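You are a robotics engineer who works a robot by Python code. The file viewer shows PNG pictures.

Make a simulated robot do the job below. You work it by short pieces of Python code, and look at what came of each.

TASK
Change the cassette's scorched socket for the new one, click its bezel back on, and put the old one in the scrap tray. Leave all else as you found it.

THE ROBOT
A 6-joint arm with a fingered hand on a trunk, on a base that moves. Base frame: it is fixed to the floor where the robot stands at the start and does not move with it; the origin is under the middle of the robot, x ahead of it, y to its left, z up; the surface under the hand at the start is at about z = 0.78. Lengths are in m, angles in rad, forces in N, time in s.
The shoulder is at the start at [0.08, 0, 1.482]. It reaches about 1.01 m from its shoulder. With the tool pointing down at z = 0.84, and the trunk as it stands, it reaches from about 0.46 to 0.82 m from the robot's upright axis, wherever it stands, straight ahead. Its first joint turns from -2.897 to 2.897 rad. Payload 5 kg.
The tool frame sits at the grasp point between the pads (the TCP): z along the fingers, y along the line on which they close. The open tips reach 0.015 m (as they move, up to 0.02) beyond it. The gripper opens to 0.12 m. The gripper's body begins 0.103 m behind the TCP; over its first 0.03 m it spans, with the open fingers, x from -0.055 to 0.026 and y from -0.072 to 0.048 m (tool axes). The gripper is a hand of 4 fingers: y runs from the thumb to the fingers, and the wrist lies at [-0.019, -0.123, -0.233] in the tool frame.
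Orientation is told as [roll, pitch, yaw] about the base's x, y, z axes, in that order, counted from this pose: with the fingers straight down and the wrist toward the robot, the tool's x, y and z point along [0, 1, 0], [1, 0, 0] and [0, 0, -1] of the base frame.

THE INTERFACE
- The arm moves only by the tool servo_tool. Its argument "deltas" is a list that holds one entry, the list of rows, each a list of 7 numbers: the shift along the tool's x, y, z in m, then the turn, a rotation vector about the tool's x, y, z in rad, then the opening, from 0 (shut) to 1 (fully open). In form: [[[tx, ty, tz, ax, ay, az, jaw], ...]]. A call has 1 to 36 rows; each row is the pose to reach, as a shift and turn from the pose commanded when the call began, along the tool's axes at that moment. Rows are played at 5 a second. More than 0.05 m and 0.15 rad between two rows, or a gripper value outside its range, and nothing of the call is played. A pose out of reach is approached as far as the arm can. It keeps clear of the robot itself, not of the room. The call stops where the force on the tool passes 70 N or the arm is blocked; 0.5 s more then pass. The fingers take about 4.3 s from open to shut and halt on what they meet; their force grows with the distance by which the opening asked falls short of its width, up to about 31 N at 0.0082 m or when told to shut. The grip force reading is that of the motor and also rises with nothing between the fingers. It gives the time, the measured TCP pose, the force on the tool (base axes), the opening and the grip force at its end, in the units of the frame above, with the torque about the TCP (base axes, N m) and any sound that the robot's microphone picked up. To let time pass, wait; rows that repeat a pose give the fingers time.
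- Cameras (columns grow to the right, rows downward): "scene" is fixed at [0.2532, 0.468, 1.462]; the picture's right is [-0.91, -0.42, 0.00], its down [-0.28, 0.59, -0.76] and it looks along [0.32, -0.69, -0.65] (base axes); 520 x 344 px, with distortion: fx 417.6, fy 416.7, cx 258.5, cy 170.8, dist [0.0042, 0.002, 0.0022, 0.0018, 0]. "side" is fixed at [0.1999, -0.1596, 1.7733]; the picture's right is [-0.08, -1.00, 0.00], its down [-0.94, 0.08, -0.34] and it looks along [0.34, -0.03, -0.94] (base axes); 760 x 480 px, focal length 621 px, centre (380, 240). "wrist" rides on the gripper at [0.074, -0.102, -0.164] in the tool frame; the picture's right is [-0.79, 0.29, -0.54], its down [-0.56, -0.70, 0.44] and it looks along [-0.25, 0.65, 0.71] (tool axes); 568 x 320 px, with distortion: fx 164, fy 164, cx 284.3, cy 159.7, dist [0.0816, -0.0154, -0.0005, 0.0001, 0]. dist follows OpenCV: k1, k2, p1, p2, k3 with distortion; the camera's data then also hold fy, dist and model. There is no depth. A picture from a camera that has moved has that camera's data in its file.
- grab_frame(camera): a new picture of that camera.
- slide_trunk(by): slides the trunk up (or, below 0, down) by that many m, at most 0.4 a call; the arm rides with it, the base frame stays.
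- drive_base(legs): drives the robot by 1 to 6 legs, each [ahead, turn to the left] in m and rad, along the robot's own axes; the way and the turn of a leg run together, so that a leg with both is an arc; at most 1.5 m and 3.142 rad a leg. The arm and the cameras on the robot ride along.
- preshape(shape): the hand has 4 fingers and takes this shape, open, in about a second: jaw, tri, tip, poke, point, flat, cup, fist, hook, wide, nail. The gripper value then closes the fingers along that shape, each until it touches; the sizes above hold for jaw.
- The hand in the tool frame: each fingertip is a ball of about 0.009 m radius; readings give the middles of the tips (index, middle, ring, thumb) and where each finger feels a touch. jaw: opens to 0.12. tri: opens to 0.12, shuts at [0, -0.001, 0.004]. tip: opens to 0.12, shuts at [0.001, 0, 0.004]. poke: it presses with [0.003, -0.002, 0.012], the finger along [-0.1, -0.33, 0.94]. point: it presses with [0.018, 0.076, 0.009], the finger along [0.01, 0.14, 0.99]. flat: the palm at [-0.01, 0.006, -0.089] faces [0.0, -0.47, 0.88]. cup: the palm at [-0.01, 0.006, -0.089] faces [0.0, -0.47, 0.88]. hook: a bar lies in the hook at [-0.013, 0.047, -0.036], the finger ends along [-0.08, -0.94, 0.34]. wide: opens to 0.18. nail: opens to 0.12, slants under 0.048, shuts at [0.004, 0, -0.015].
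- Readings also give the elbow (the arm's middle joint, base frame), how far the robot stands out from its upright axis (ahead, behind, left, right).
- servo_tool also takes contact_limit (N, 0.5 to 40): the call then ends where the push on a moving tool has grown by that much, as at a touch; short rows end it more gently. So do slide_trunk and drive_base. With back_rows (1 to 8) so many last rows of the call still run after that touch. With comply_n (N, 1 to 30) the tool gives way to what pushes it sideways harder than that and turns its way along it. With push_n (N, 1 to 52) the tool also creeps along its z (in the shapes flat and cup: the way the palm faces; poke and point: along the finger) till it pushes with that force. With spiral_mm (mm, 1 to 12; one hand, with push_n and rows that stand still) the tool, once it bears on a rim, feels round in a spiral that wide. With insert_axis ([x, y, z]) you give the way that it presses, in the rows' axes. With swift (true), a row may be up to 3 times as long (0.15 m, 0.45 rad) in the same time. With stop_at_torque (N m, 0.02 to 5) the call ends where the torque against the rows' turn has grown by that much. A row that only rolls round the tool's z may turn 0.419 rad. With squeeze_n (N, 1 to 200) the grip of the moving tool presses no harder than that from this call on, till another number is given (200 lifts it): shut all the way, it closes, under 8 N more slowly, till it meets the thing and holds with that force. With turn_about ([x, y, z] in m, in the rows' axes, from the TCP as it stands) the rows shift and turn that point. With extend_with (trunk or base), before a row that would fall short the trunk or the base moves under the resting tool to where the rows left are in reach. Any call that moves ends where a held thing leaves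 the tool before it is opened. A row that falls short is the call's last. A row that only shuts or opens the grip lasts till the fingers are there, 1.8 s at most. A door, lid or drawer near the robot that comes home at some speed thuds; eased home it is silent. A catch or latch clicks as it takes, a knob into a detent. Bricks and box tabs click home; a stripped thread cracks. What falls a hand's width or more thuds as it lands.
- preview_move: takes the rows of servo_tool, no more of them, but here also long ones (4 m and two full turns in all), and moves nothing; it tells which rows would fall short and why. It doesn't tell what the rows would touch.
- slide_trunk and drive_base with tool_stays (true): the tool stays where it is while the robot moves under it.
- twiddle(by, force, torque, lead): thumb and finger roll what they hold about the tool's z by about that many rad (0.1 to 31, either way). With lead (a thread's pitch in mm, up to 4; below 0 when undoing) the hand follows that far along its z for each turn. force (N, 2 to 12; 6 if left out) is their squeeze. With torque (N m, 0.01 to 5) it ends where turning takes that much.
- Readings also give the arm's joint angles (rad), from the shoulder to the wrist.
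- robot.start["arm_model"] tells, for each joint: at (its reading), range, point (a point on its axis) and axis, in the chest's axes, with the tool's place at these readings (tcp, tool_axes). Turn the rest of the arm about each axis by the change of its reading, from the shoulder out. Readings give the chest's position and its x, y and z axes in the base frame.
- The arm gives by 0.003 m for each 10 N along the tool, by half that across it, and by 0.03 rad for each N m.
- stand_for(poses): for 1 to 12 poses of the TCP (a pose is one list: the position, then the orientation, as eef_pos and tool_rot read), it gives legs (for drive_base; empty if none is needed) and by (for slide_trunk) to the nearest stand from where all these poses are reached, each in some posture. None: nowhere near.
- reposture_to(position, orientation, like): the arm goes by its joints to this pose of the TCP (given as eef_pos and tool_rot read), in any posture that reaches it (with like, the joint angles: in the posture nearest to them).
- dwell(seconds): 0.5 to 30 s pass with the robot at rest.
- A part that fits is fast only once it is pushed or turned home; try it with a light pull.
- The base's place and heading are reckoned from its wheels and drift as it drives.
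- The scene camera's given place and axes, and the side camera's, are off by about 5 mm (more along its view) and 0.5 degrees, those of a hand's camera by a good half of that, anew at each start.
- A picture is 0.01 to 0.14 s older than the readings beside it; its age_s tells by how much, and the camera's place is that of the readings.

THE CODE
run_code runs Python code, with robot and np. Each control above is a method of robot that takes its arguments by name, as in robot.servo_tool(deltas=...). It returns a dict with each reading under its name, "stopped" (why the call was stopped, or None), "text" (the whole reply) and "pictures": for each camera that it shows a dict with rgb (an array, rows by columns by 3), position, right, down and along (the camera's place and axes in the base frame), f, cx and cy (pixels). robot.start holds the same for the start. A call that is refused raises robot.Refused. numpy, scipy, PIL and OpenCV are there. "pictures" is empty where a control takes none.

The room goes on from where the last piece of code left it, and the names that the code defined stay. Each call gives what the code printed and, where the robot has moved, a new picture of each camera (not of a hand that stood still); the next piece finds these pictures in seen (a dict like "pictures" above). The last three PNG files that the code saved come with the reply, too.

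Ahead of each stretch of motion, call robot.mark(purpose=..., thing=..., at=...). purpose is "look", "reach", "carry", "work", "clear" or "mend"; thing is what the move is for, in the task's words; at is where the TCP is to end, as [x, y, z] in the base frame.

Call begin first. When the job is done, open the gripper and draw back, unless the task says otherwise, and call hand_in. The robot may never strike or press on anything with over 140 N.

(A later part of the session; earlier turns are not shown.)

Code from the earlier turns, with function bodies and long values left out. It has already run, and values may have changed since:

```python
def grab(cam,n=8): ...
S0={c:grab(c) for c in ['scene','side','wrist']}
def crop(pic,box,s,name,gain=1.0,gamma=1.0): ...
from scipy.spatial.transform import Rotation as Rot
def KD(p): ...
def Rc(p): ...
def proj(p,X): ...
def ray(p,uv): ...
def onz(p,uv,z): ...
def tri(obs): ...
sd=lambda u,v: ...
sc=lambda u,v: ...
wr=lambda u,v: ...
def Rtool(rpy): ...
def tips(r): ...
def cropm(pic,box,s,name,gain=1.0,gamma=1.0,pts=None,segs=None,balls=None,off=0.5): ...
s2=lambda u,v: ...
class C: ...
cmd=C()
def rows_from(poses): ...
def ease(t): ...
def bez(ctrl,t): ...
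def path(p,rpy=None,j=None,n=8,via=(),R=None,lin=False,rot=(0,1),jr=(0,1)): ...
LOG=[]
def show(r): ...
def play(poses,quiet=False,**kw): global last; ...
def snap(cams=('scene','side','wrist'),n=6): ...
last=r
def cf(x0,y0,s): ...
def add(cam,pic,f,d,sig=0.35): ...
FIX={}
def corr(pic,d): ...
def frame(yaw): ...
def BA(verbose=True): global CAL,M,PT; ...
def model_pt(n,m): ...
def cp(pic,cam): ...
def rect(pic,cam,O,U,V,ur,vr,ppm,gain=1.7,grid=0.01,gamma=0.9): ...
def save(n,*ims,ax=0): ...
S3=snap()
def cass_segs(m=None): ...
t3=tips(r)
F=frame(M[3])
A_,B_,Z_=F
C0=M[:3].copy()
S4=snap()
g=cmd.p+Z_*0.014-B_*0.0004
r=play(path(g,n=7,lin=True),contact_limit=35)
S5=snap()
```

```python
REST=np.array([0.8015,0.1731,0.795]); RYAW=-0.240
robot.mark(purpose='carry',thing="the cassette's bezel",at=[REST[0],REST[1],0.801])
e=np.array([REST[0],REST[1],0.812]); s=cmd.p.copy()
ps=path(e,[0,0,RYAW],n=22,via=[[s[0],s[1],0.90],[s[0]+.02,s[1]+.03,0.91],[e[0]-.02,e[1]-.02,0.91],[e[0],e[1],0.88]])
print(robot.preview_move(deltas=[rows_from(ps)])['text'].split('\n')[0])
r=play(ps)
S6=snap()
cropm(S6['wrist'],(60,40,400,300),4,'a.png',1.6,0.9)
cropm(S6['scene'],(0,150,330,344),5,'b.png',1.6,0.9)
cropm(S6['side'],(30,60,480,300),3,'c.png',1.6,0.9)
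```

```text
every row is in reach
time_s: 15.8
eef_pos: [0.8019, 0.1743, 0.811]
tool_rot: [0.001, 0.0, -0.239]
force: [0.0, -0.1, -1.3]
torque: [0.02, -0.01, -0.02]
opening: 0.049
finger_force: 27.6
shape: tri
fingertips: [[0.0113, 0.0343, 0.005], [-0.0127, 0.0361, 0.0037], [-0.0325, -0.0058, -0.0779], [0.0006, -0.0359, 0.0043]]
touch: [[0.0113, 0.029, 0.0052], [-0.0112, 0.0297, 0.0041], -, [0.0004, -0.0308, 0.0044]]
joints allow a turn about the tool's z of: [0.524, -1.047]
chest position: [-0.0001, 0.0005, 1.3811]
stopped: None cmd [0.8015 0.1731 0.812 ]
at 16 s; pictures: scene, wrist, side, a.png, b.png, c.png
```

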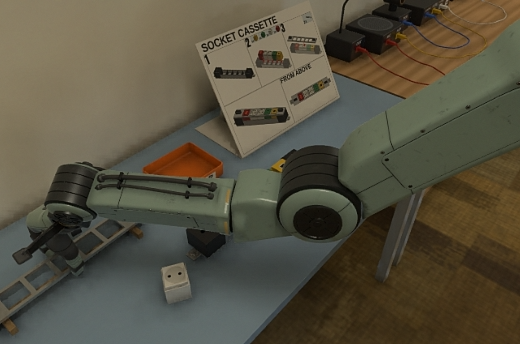

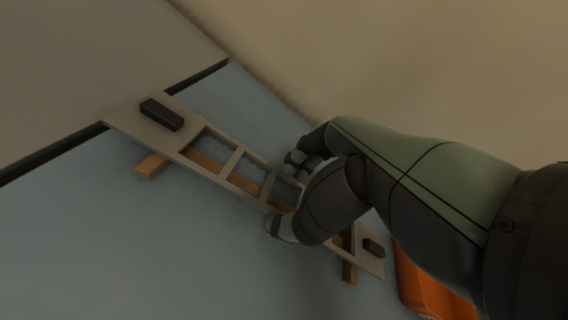

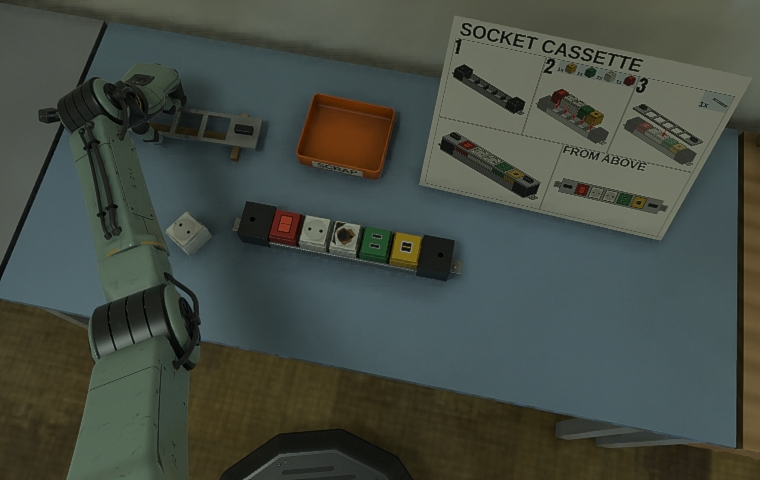

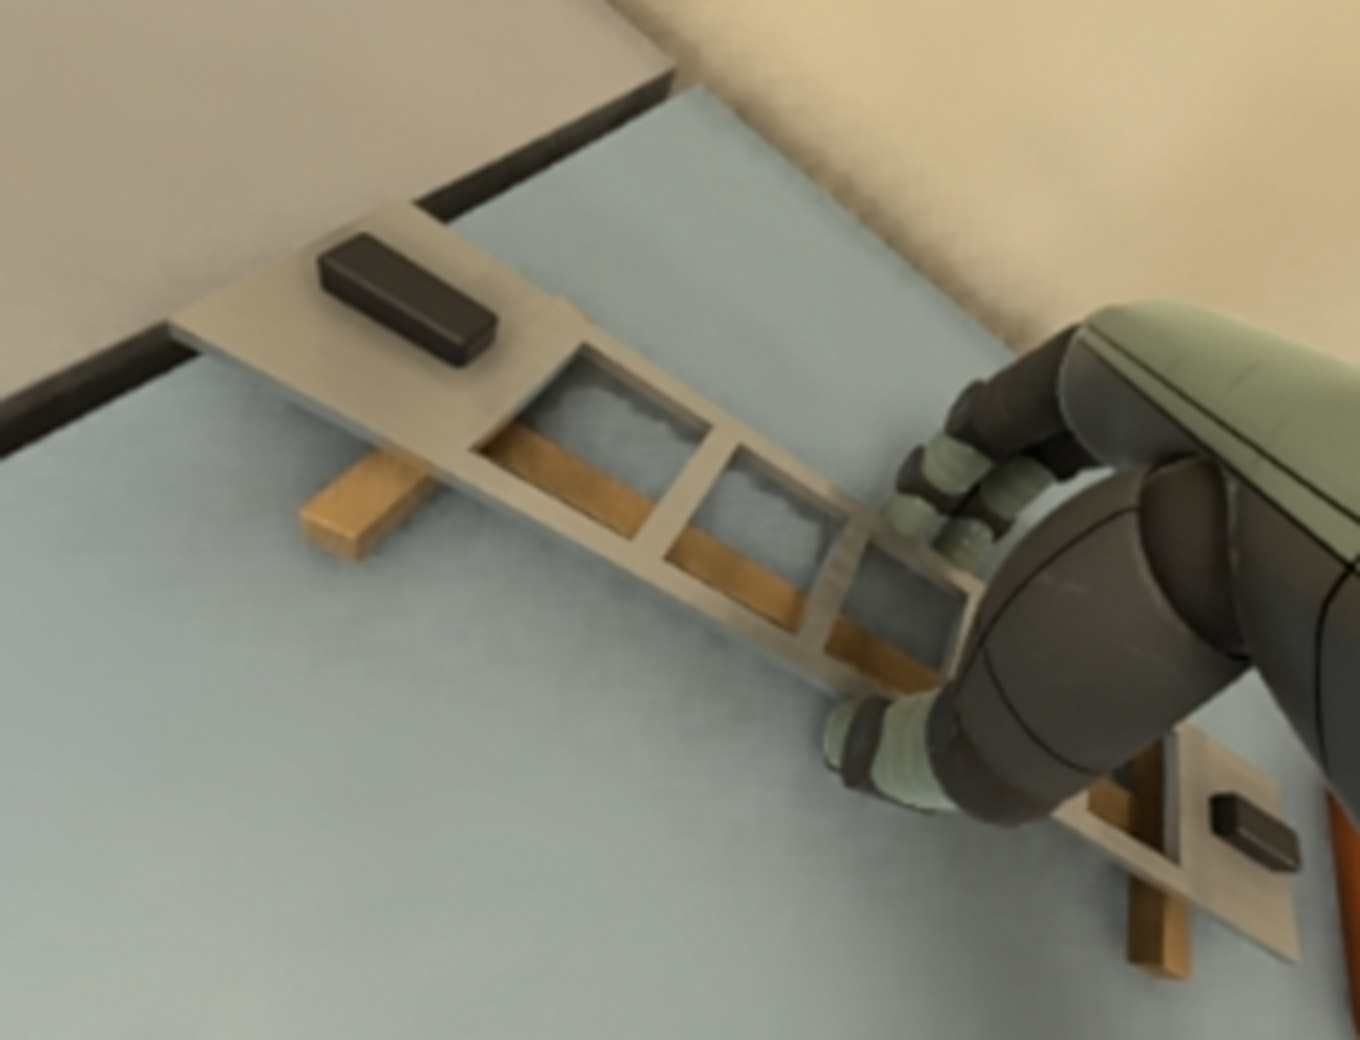

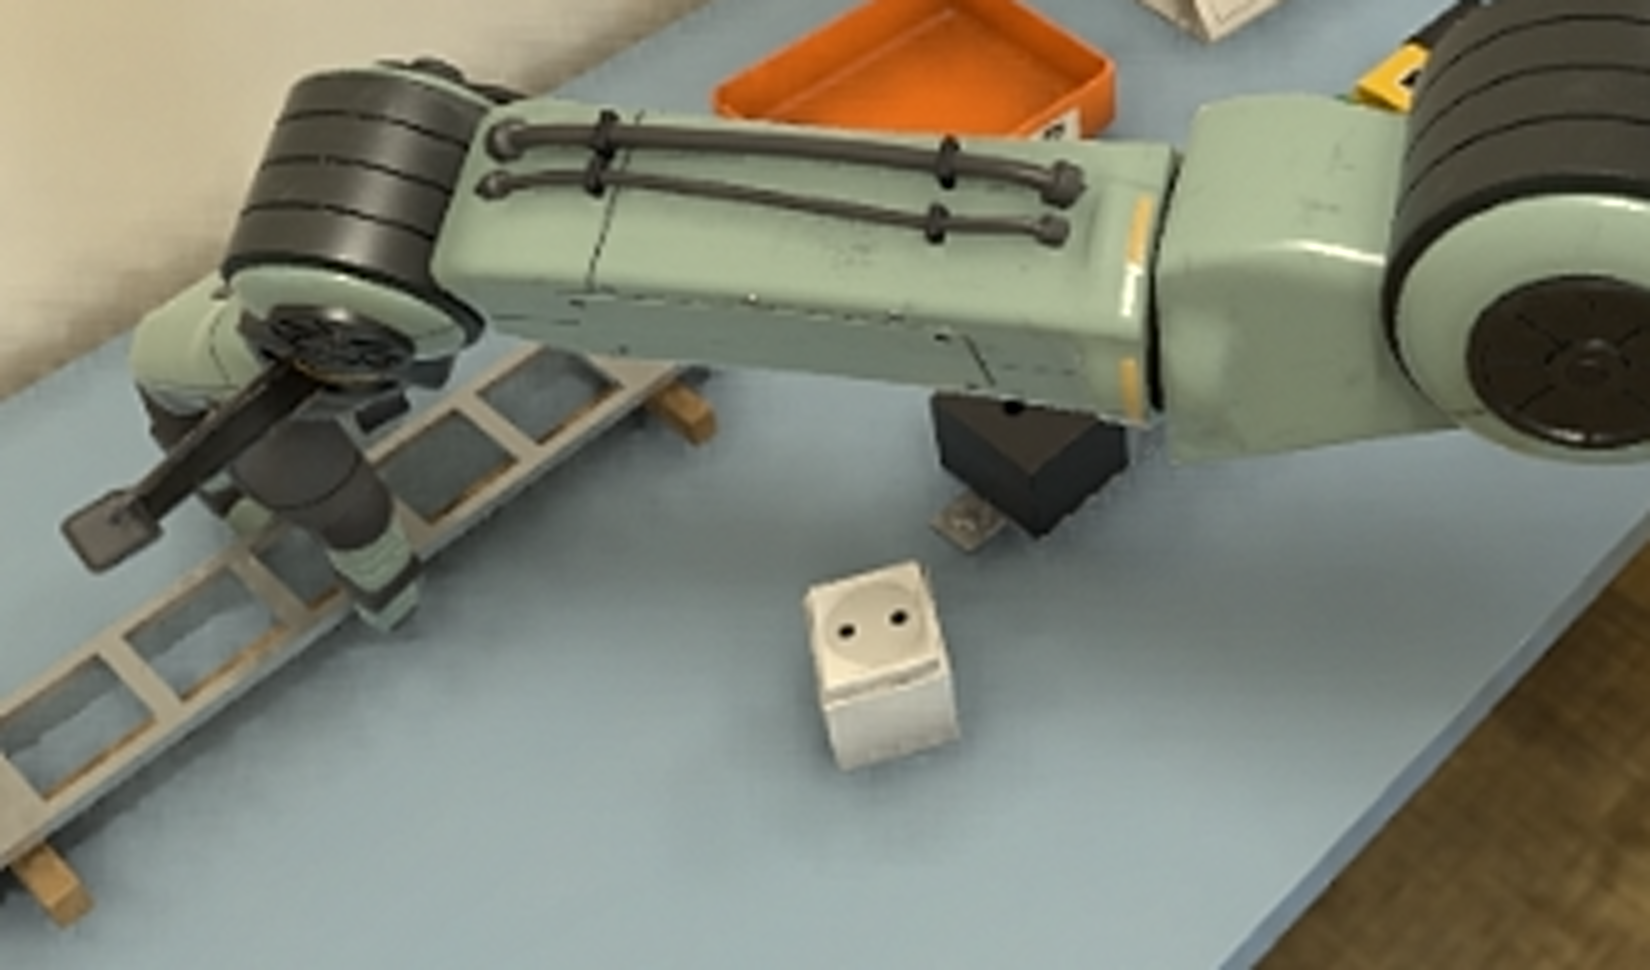

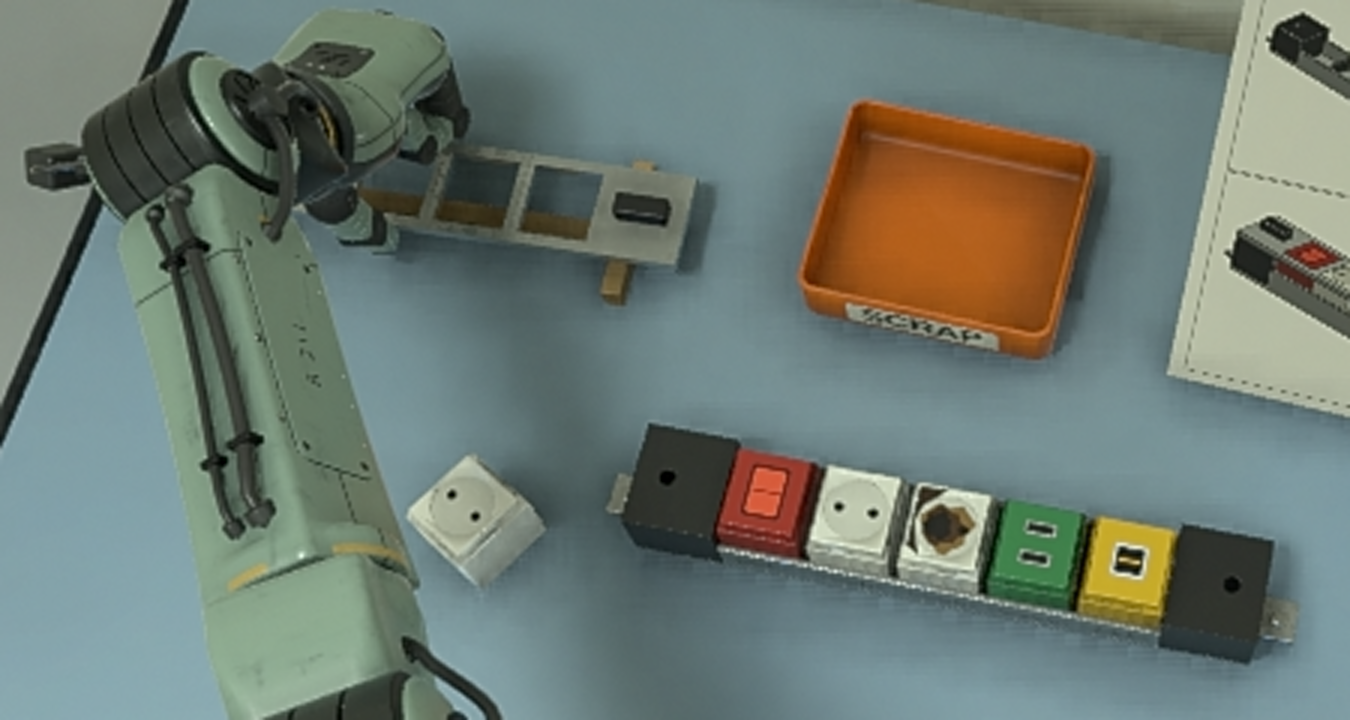

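```python
add('wrist',S6['wrist'],cf(60,40,4),dict(restL_nl=(299,508),restL_nr=(357,536),restLb=(357,564),restR_nl=(1129,962),restR_nr=(1188,978)) if False else dict(restL_nl=(299,508),restL_nr=(357,536),restLb=(357,564),restR_nl=(1164,964),restR_nr=(1190,979)),0.5)
BA()
F=frame(M[3]); A_,B_,Z_=F; C0=M[:3].copy()
q=cp(S6['side'],'side')
for uv in [(667,477),(1232,584)]: print(F@(onz(q,cf(30,60,3)(*uv),C0[2]-0.0065)-C0))
Fr=frame(r['tool_rot'][2])
for n in PT:
    if n.startswith('rest'): print(n,Fr@(PT[n]-r['eef_pos']))
```

```text
wrist rms 0.27 []
wrist rms 0.25 []
wrist rms 0.4 [('m0_fl', array([-1.4,  0.3])), ('m1_fl', array([-1.7,  0.2]))]
side rms 0.23 []
scene rms 0.27 [('bez_fl', array([-0.3, -0.9]))]
wrist rms 0.36 [('ti3', array([-1. ,  0.4]))]
wrist rms 0.27 []
{'wrist': array([-0.0021,  0.0001, -0.0008,  0.0001, -0.0015, -0.0056,  0.2007]), 'side': array([-0.0007, -0.0028,  0.0033, -0.0009, -0.0059,  0.002 ,  0.2486]), 'scene': array([-0.0004, -0.0001,  0.0124,  0.    ,  0.007 ,  0.004 ,  0.2927])}
M [ 0.5522 -0.1371  0.8322 -0.2769  0.05    0.02    0.1748  0.0293 -0.0008  0.5866  0.123   0.8274 -0.8099  0.0221]
sig [0.0012 0.0012 0.0016 0.0012 0.0001 0.0001 0.0003 0.0001 0.0003 0.0012 0.0014 0.0017 0.0062 0.0001]
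sigw [0.0008 0.0008 0.0024 0.0018 0.0015 0.0009 0.2373]
capLb [0.5722 0.0384 0.7836] cass [ 0.1744 -0.0288 -0.0486]
capRb [ 0.4767 -0.2977  0.7842] cass [-0.175  -0.0287 -0.0481]
cardbl [ 0.654  -0.2699  0.7849] cass [-0.0999  0.1343 -0.0473]
cardtl [ 0.7955 -0.3179  1.0447] cass [-0.1074  0.2834  0.2125]
hole1 [ 0.5683 -0.0794  0.831 ] cass [ 0.0599 -0.0003 -0.0013]
hole2 [ 0.5631 -0.0979  0.8309] cass [ 0.0408 -0.0002 -0.0013]
new1 [0.5934 0.1296 0.8266] cass [ 0.2679 -0.0333 -0.0056]
new2 [0.5799 0.1165 0.8261] cass [ 0.2515 -0.0427 -0.0061]
newb_fr [0.5894 0.0913 0.7762] cass [ 0.2299 -0.0267 -0.056 ]
newb_nr [0.5539 0.125  0.7802] cass [ 0.2526 -0.07   -0.052 ]
news_fr [0.5856 0.0886 0.8234] cass [ 0.2262 -0.0296 -0.0088]
restL_nl [0.7891 0.3186 0.795 ] cass [ 0.5032  0.1033 -0.0372]
restL_nr [0.7868 0.3076 0.7941] cass [ 0.4919  0.1041 -0.0381]
restLb [0.786  0.3077 0.7803] cass [ 0.4918  0.1034 -0.0519]
restR_fl [0.8138 0.0356 0.795 ] cass [ 0.2377  0.2044 -0.0372]
restR_fr [0.8113 0.0247 0.795 ] cass [ 0.2265  0.205  -0.0372]
restR_nl [0.7265 0.0559 0.7946] cass [ 0.2333  0.1149 -0.0376]
restR_nr [0.7239 0.0453 0.7954] cass [ 0.2225  0.1153 -0.0368]
restRb [0.7254 0.0453 0.7798] cass [ 0.2229  0.1168 -0.0524]
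usb1 [ 0.5467 -0.187   0.8327] cass [-0.0495  0.0084  0.0005]
usb2 [ 0.5306 -0.1826  0.8327] cass [-0.0496 -0.0083  0.0005]
yel [ 0.5247 -0.2328  0.8329] cass [-0.0996 -0.0003  0.0006]
[ 0.1566  0.0001 -0.0065]
[-0.1558  0.0003 -0.0065]
restL_nl [ 0.1372 -0.0467 -0.016 ]
restL_nr [ 0.1259 -0.0462 -0.0169]
restLb [ 0.1258 -0.047  -0.0307]
restR_fl [-0.132   0.0444 -0.016 ]
restR_fr [-0.1432  0.0446 -0.016 ]
restR_nl [-0.1329 -0.0452 -0.0164]
restR_nr [-0.1438 -0.0452 -0.0156]
restRb [-0.1434 -0.0438 -0.0312]
at 16 s; pictures: none, as the robot has not moved
```

```python
e=cmd.p-Fr[0]*0.002; e[2]=0.798
r=play(path(e,n=7,lin=True),contact_limit=3)
```

```text
time_s: 17.8
eef_pos: [0.8014, 0.1731, 0.8025]
tool_rot: [0.001, -0.002, -0.239]
force: [1.3, 0.7, -2.0]
torque: [0.01, -0.03, -0.01]
opening: 0.0495
finger_force: 28.0
shape: tri
fingertips: [[0.0113, 0.0343, 0.005], [-0.0127, 0.0361, 0.0037], [-0.0325, -0.0058, -0.0779], [0.0006, -0.0359, 0.0043]]
touch: [[0.0115, 0.0291, 0.0054], [-0.012, 0.0283, 0.0038], -, [-0.0012, -0.0302, 0.0038]]
joints allow a turn about the tool's z of: [0.524, -1.047]
chest position: [-0.0003, 0.0005, 1.3811]
stopped in row 7: the force on the tool changed by as much as was asked; the commanded pose now lies on the row's line, as far along as the tool got
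stopped: stopped in row 7: the force on the tool changed by as much as was asked; the commanded pose now lies on the row's line, as far along as the tool got cmd [0.8014 0.1731 0.8025]
at 18 s; pictures: scene, wrist, side
```

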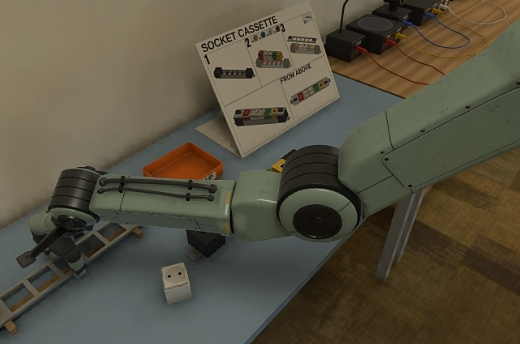

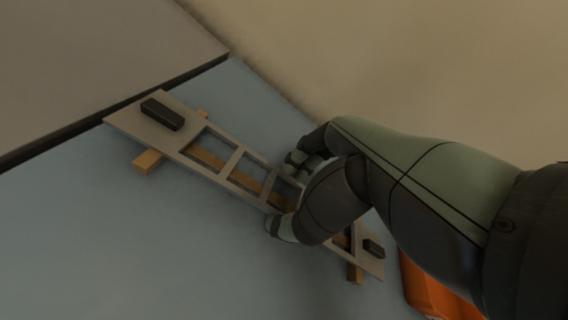

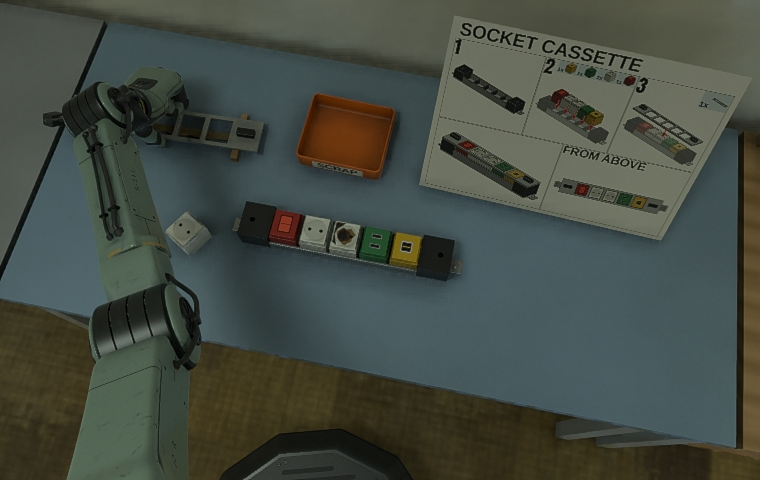

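```python
def play(poses,quiet=False,**kw):
    global last
    p0=cmd.p.copy(); R_0=cmd.R
    r=robot.servo_tool(deltas=[rows_from(poses)],**kw)
    cmd.p,cmd.R,cmd.j=np.array(poses[-1][0],float),poses[-1][1],poses[-1][2]
    x=np.array(r['eef_pos'])
    if r['stopped'] and "row's line" in r['stopped']:
        P_=[p0]+[np.array(p[0]) for p in poses]; best=(9,None,None)
        for i,(a,b) in enumerate(zip(P_[:-1],P_[1:])):
            d=b-a; t=np.clip((x-a)@d/max(d@d,1e-12),0,1); y=a+t*d
            if np.linalg.norm(y-x)<best[0]: best=(np.linalg.norm(y-x),y,poses[i][1])
        cmd.p,cmd.R=best[1],best[2]
    elif r['stopped'] or 'push_n' in kw or 'comply_n' in kw:
        cmd.p=x; cmd.R=Rtool(r['tool_rot'])
    last=r; LOG.append(r)
    if not quiet: show(r); print('cmd',cmd.p)
    return r
cmd.p=np.array([REST[0],REST[1],0.8025])-Fr[0]*0.002*(0.0095/0.014); cmd.R=Rtool([0,0,RYAW])
robot.mark(purpose='clear',thing="the cassette's bezel",at=[0.801,0.172,0.801])
e=cmd.p-Z_*0.001
r=play([(e,cmd.R,0.40),(e,cmd.R,0.62),(e,cmd.R,0.62)])
RELB=dict(p=np.array(r['eef_pos']),rpy=np.array(r['tool_rot']),cmd=cmd.p.copy())
S7=snap()
if r['opening']>0.068:
    robot.mark(purpose='reach',thing="the scorched socket",at=[C0[0],C0[1],0.822])
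    s=cmd.p.copy(); e=np.array([C0[0],C0[1],0.856])
    r=play(path(e,[0,0,M[3]],j=0.57,n=18,via=[[s[0],s[1],0.87],[s[0]-.01,s[1]-.02,0.91],[e[0]+.02,e[1]+.03,0.91],[e[0],e[1],0.89]],jr=(0.4,0.8)))
    S8=snap()
    cropm(S8['wrist'],(100,70,380,290),5,'a.png',1.6,0.9)
    cropm(S8['side'],(30,60,480,300),3,'c.png',1.6,0.9)
```

```text
time_s: 19.8
eef_pos: [0.8013, 0.173, 0.7994]
tool_rot: [0.001, 0.0, -0.239]
force: [0.4, -0.6, -0.9]
mean force: [0.36, -0.05, -0.1]
torque: [0.02, 0.01, 0.01]
opening: 0.0752
finger_force: 0.1
shape: tri
fingertips: [[0.011, 0.0467, 0.0052], [-0.011, 0.0474, 0.0052], [-0.0336, -0.0092, -0.0652], [-0.0004, -0.0483, 0.0037]]
joints allow a turn about the tool's z of: [0.524, -1.047]
chest position: [-0.0004, 0.0005, 1.3811]
cmd [0.8012 0.1718 0.8015]
Traceback (most recent call last):
  File "code18", line 28, in <module>
    r=play(path(e,[0,0,M[3]],j=0.57,n=18,via=[[s[0],s[1],0.87],[s[0]-.01,s[1]-.02,0.91],[e[0]+.02,e[1]+.03,0.91],[e[0],e[1],0.89]],jr=(0.4,0.8)))
  File "code18", line 5, in play
    r=robot.servo_tool(deltas=[rows_from(poses)],**kw)
Refused: row 8 steps farther than a row can; nothing moved
at 20 s; pictures: scene, wrist, side
```

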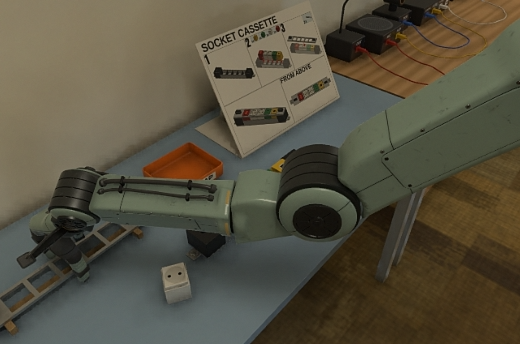

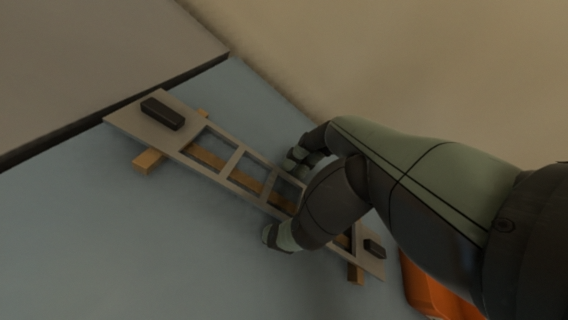

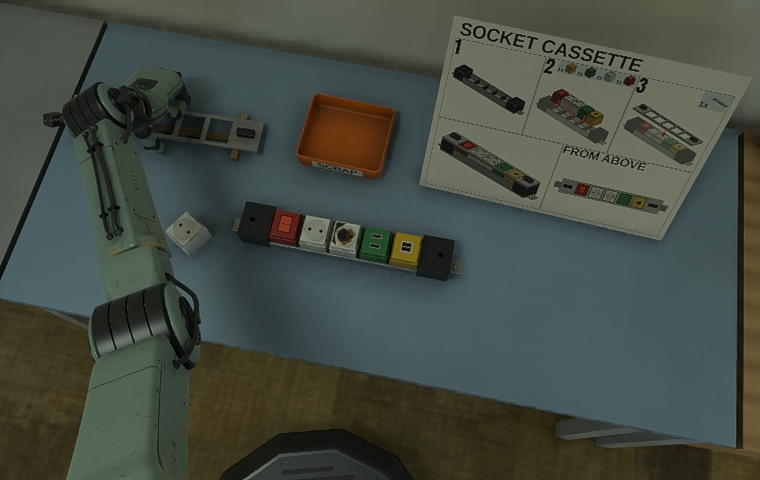

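```python
def path(p,rpy=None,j=None,n=8,via=(),R=None,lin=False,rot=(0,1),jr=(0,1)):
    R1=R if R is not None else (cmd.R if rpy is None else Rtool(rpy)); j1=cmd.j if j is None else j
    rv=Rot.from_matrix(cmd.R.T@R1).as_rotvec(); out=[]
    ts=np.linspace(0,1,201); Pp=np.array([bez([cmd.p,*via,p],t) for t in ts])
    L=np.r_[0,np.cumsum(np.linalg.norm(np.diff(Pp,axis=0),axis=1))]+ts*1e-9
    for i in range(1,n+1):
        s=i/n if lin else ease(i/n)
        sr=np.clip((s-rot[0])/(rot[1]-rot[0]),0,1); sj=np.clip((i/n-jr[0])/(jr[1]-jr[0]),0,1)
        out.append((bez([cmd.p,*via,p],np.interp(s*L[-1],L,ts)),cmd.R@Rot.from_rotvec(rv*sr).as_matrix(),cmd.j+(j1-cmd.j)*sj))
    return out
cmd.p[2]=0.8005
robot.mark(purpose='reach',thing="the scorched socket",at=[C0[0],C0[1],0.822])
s=cmd.p.copy(); e=np.array([C0[0],C0[1],0.853])
r=play(path(e,[0,0,M[3]],j=0.57,n=17,via=[[s[0],s[1],0.88],[s[0],s[1],0.92],[e[0]+.01,e[1]+.02,0.91],[e[0],e[1],0.89]],jr=(0.4,0.8)))
S8=snap()
cropm(S8['wrist'],(100,70,380,290),5,'a.png',1.6,0.9)
cropm(S8['side'],(30,60,480,300),3,'c.png',1.6,0.9)
save('b.png',rect(S8['wrist'],'wrist',C0,-A_,B_,(-.19,.08),(-.05,.05),5000),rect(S6['side'],'side',C0,-A_,B_,(-.19,.08),(-.05,.05),5000))
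```

```text
time_s: 23.6
eef_pos: [0.5522, -0.1382, 0.8521]
tool_rot: [0.001, -0.002, -0.273]
force: [0.0, 0.7, 0.0]
torque: [0.04, 0.01, -0.03]
opening: 0.07
finger_force: 0.1
shape: tri
fingertips: [[0.0108, 0.0445, 0.0053], [-0.0108, 0.0444, 0.0048], [-0.0329, -0.0083, -0.0651], [-0.0004, -0.0451, 0.0045]]
joints allow a turn about the tool's z of: [1.571, -1.571]
chest position: [-0.0005, 0.0004, 1.3811]
cmd [ 0.5522 -0.1371  0.853 ]
at 24 s; pictures: scene, wrist, side, a.png, c.png, b.png
```

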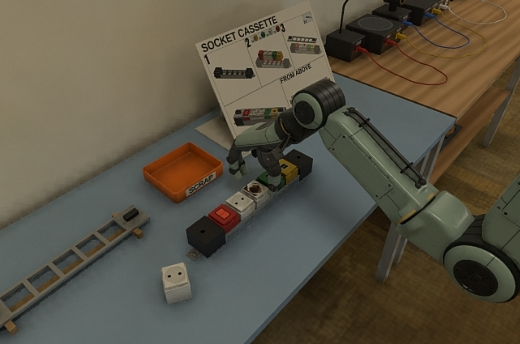

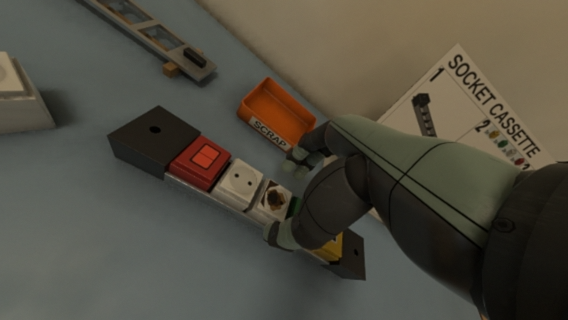

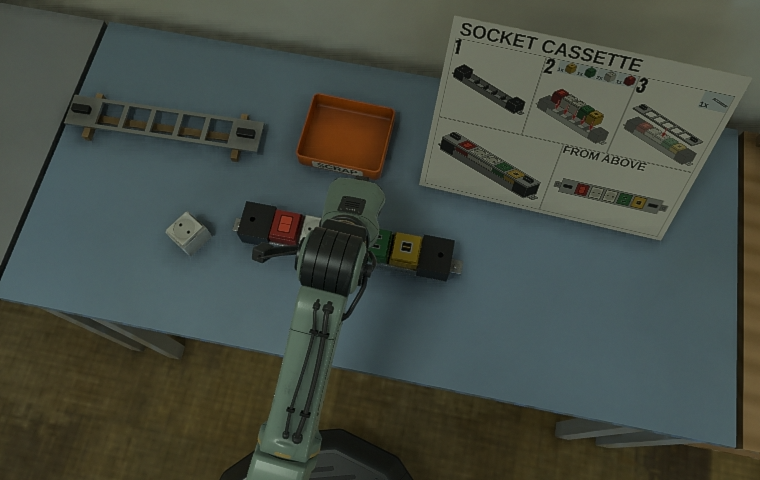

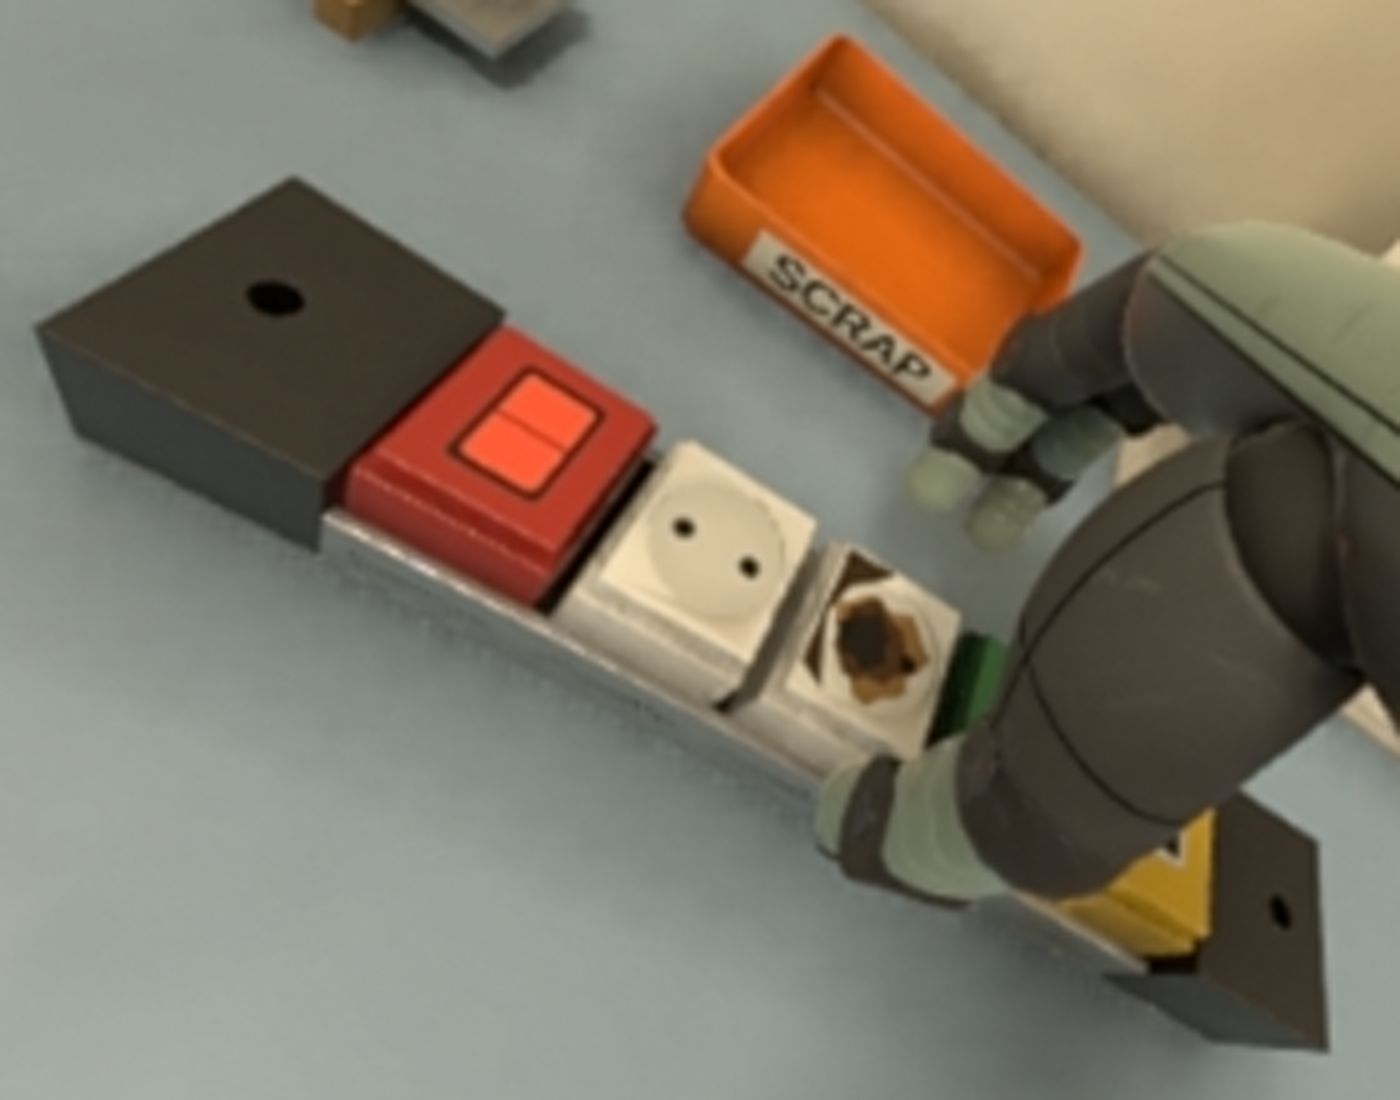

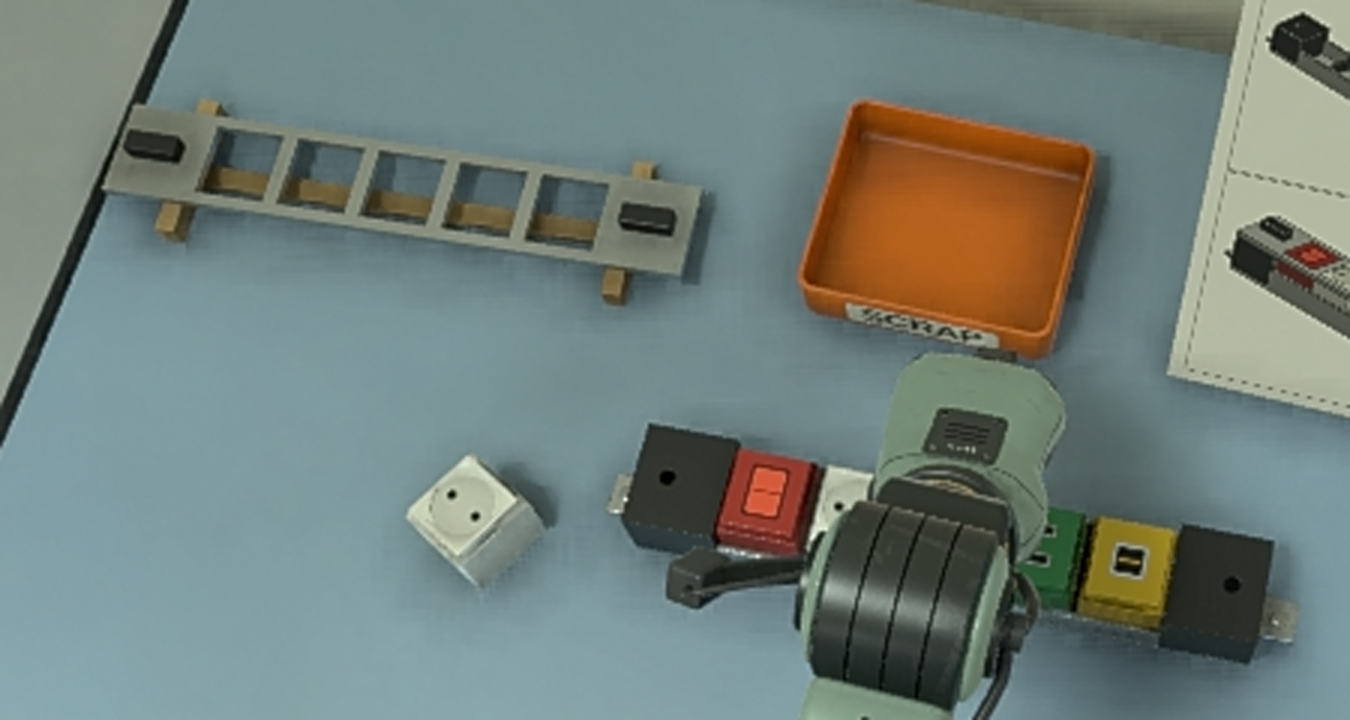

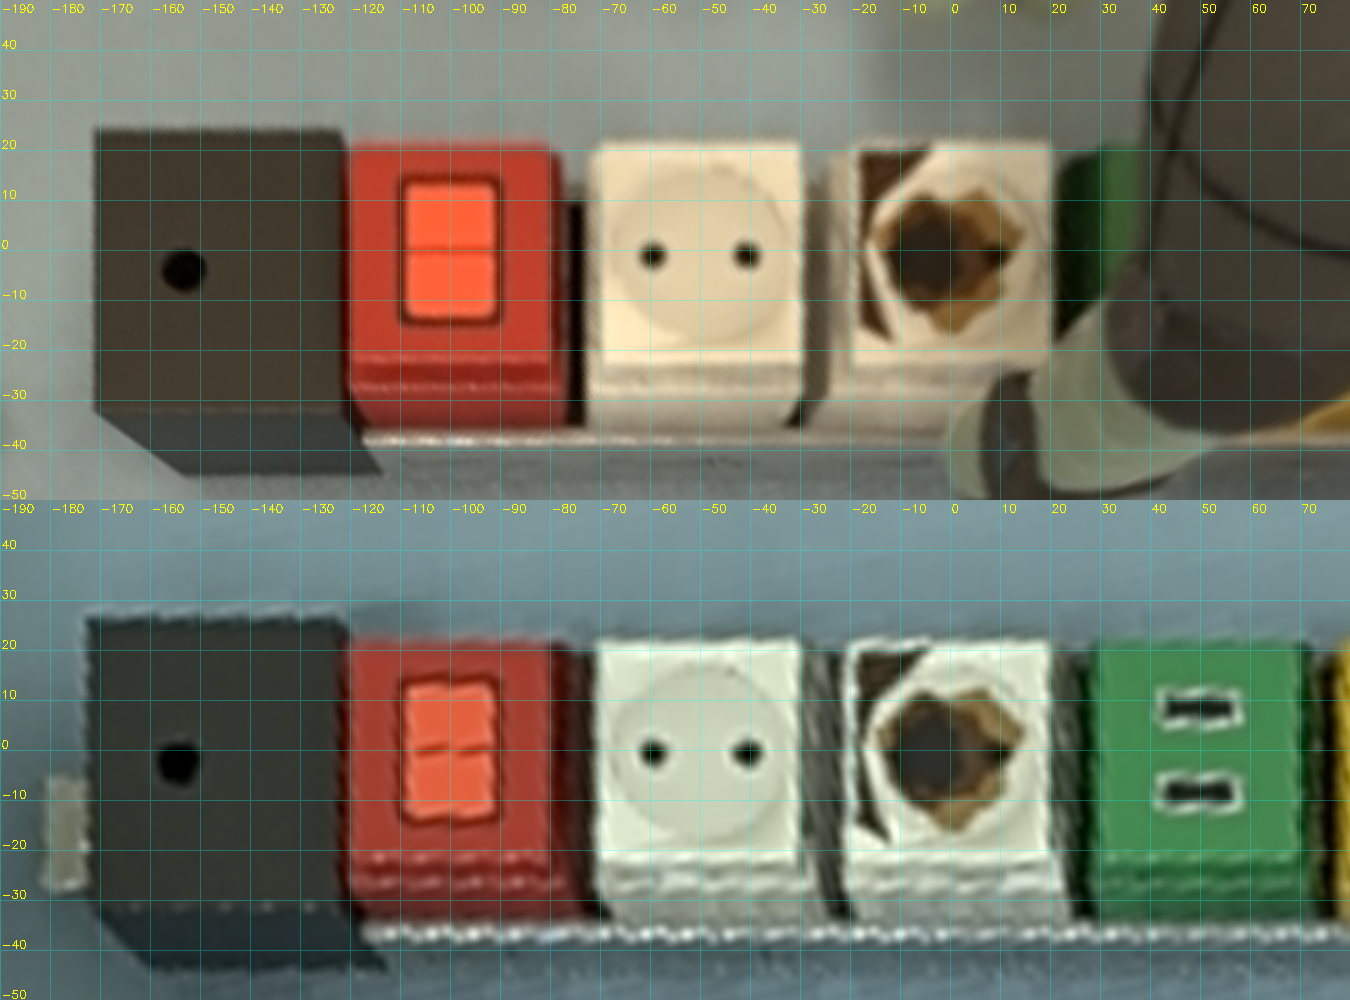

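```python
g=C0-B_*0.0005+A_*0.0005; g[2]=0.8228
ps=path(g,j=0.54,n=5)
r=play(ps+[(g,cmd.R,0.44),(g,cmd.R,0.25),(g,cmd.R,0.25)],squeeze_n=28)
print((tips(r)-C0)@F.T)
GS=dict(p=np.array(r['eef_pos']),rpy=np.array(r['tool_rot']),cmd=cmd.p.copy())
S9=snap()
cropm(S9['wrist'],(100,70,380,290),5,'a.png',1.6,0.9)
cropm(S9['scene'],(200,130,320,230),10,'c.png',1.6,0.9)
```

```text
time_s: 27.2
eef_pos: [0.5529, -0.1349, 0.8223]
tool_rot: [0.001, -0.002, -0.273]
force: [-0.3, 0.0, -0.1]
mean force: [0.15, 0.05, 0.2]
torque: [0.02, 0.02, -0.02]
opening: 0.0409
finger_force: 27.9
shape: tri
fingertips: [[0.0118, 0.0302, 0.0047], [-0.0121, 0.0309, 0.0046], [-0.0332, -0.007, -0.0738], [0.0, -0.0322, 0.0043]]
touch: [[0.0109, 0.0256, 0.0049], [-0.0119, 0.0245, 0.0041], -, [0.0002, -0.0246, 0.0042]]
joints allow a turn about the tool's z of: [1.571, -1.745]
chest position: [-0.0005, 0.0004, 1.3811]
cmd [ 0.5518 -0.1365  0.8228]
[[ 0.0143  0.0302 -0.0146]
 [-0.0096  0.031  -0.0145]
 [-0.0309 -0.0069  0.0638]
 [ 0.0022 -0.0321 -0.0143]]
at 27 s; pictures: scene, wrist, side, a.png, c.png
```

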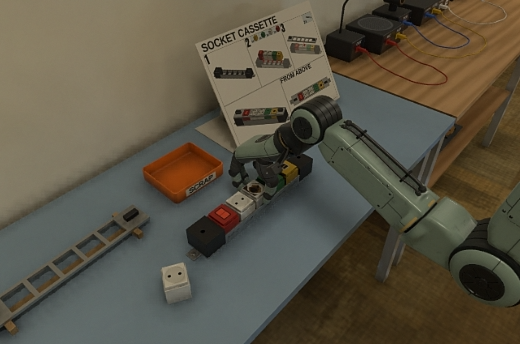

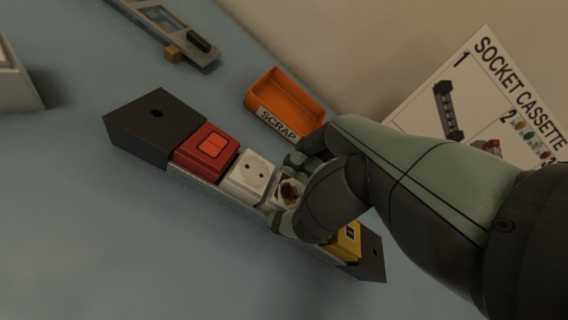

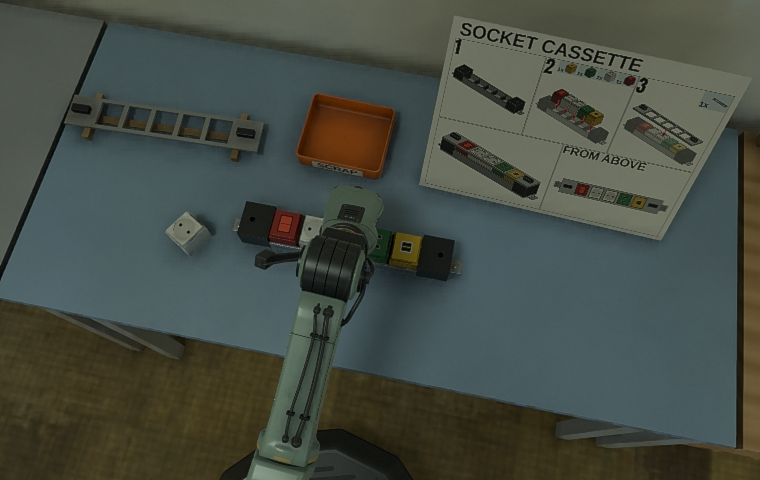

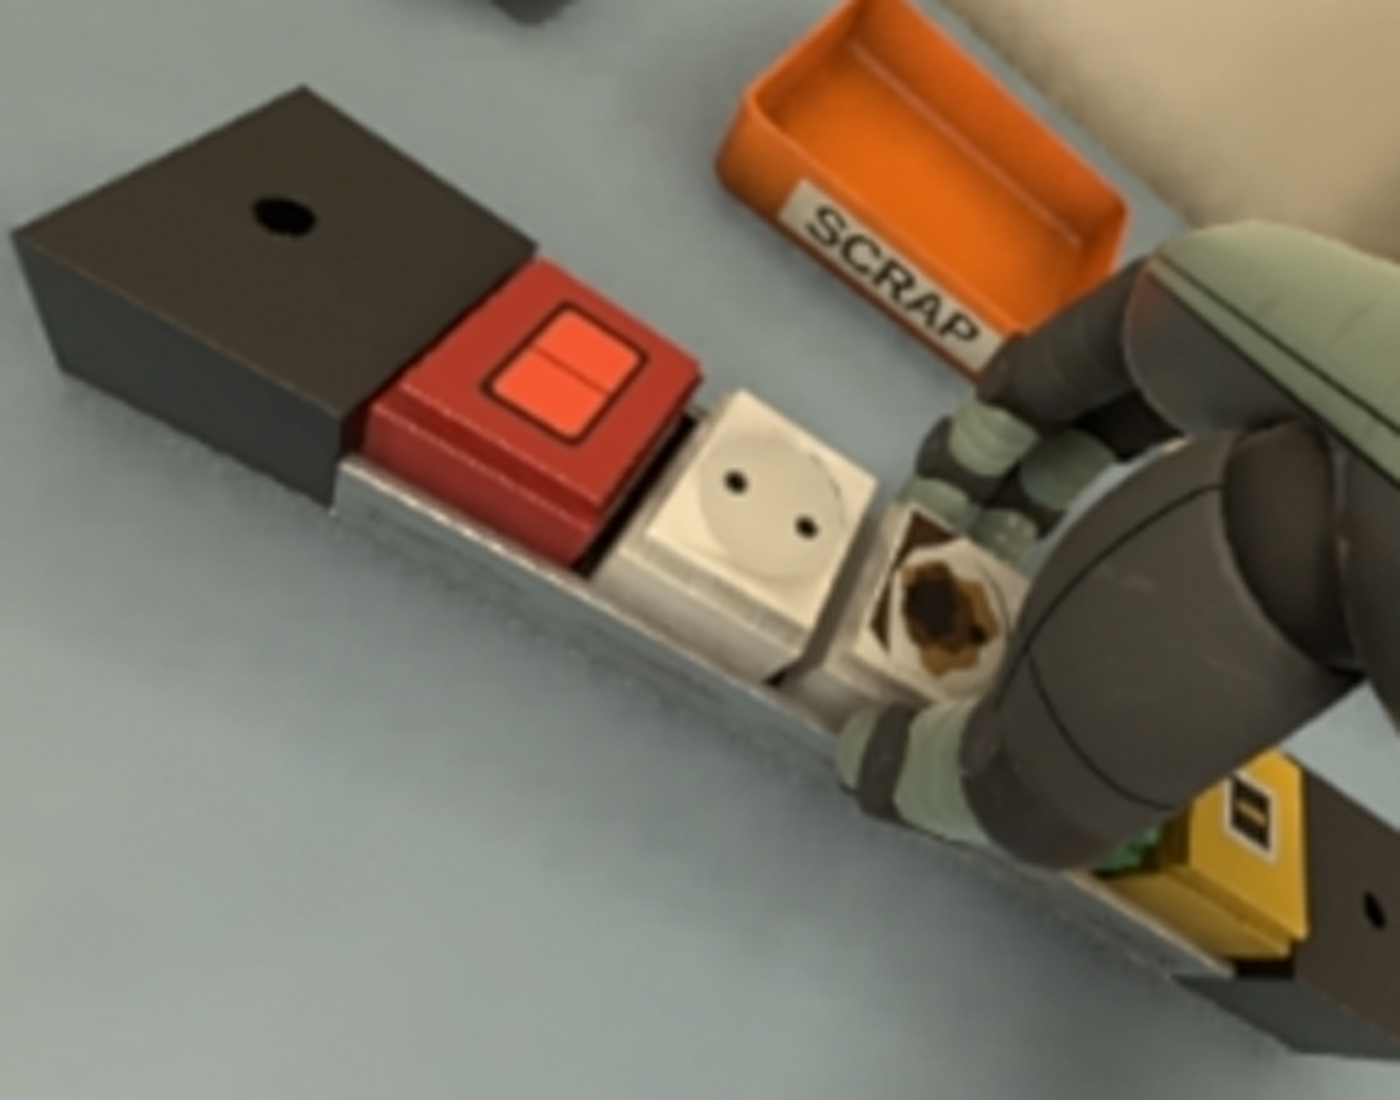

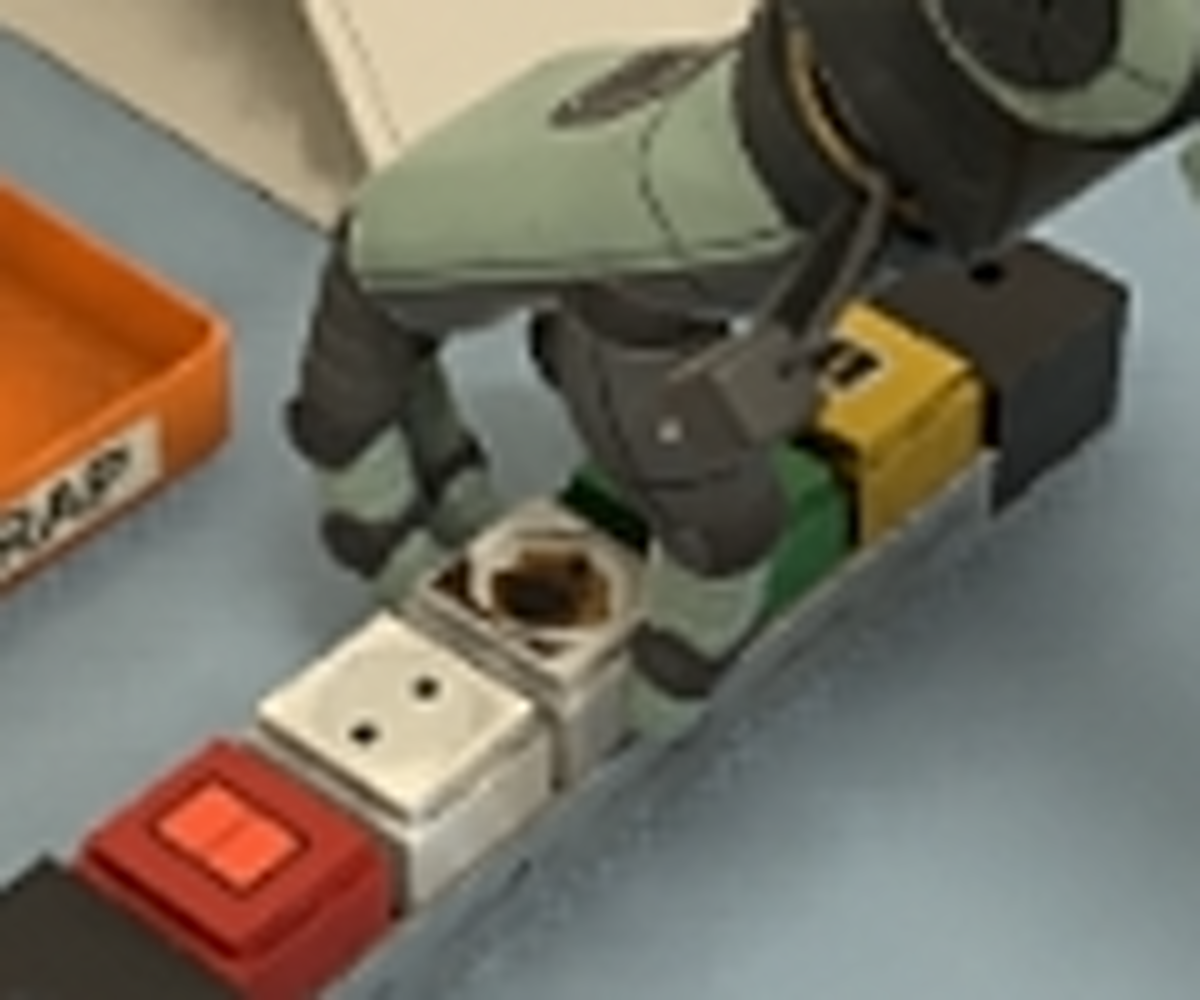

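```python
g=cmd.p+Z_*0.030
robot.mark(purpose='work',thing="the scorched socket",at=g.tolist())
zs=[2,4,6,8,10,13,16,20,25,30]
r=play([(cmd.p+Z_*z/1000+B_*0.0005,cmd.R,cmd.j) for z in zs],contact_limit=35)
S10=snap()
cropm(S10['wrist'],(100,70,380,290),5,'a.png',1.6,0.9)
cropm(S10['scene'],(200,120,320,220),10,'c.png',1.6,0.9)
q=cp(S6['side'],'side'); qs=cp(S0['scene'],'scene')
print(tri([(q,s2(947,338)),(qs,sc(213,383))]),tri([(q,s2(1338,160)),(qs,sc(297,73))]),tri([(q,s2(1025,97)),(qs,sc(17,240))]),tri([(q,s2(1280,408)),(qs,sc(497,200))]))
```

```text
time_s: 29.5
eef_pos: [0.5527, -0.1364, 0.8511]
tool_rot: [0.001, -0.004, -0.273]
force: [-0.4, 0.3, -0.7]
torque: [-0.01, -0.03, 0.0]
opening: 0.0408
finger_force: 28.4
shape: tri
fingertips: [[0.0118, 0.0302, 0.0047], [-0.0121, 0.0309, 0.0046], [-0.0319, -0.005, -0.0772], [0.0, -0.0322, 0.0043]]
touch: [[0.0104, 0.0255, 0.0054], [-0.0111, 0.0257, 0.0048], -, [0.0001, -0.0253, 0.0037]]
joints allow a turn about the tool's z of: [1.571, -1.571]
chest position: [-0.0004, 0.0003, 1.3811]
cmd [ 0.5523 -0.1367  0.8528]
(array([ 0.7126, -0.0621,  0.8153]), [array([0.1, 0.2]), array([-0.2, -0.1])]) (array([ 0.7883, -0.2374,  0.8151]), [array([-0. , -0.1]), array([0.1, 0. ])]) (array([ 0.8327, -0.1008,  0.8111]), [array([0.1, 0.4]), array([-0.3, -0.2])]) (array([ 0.6707, -0.2022,  0.8125]), [array([-0.1, -0.3]), array([0.2, 0.1])])
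at 30 s; pictures: scene, wrist, side, a.png, c.png
```

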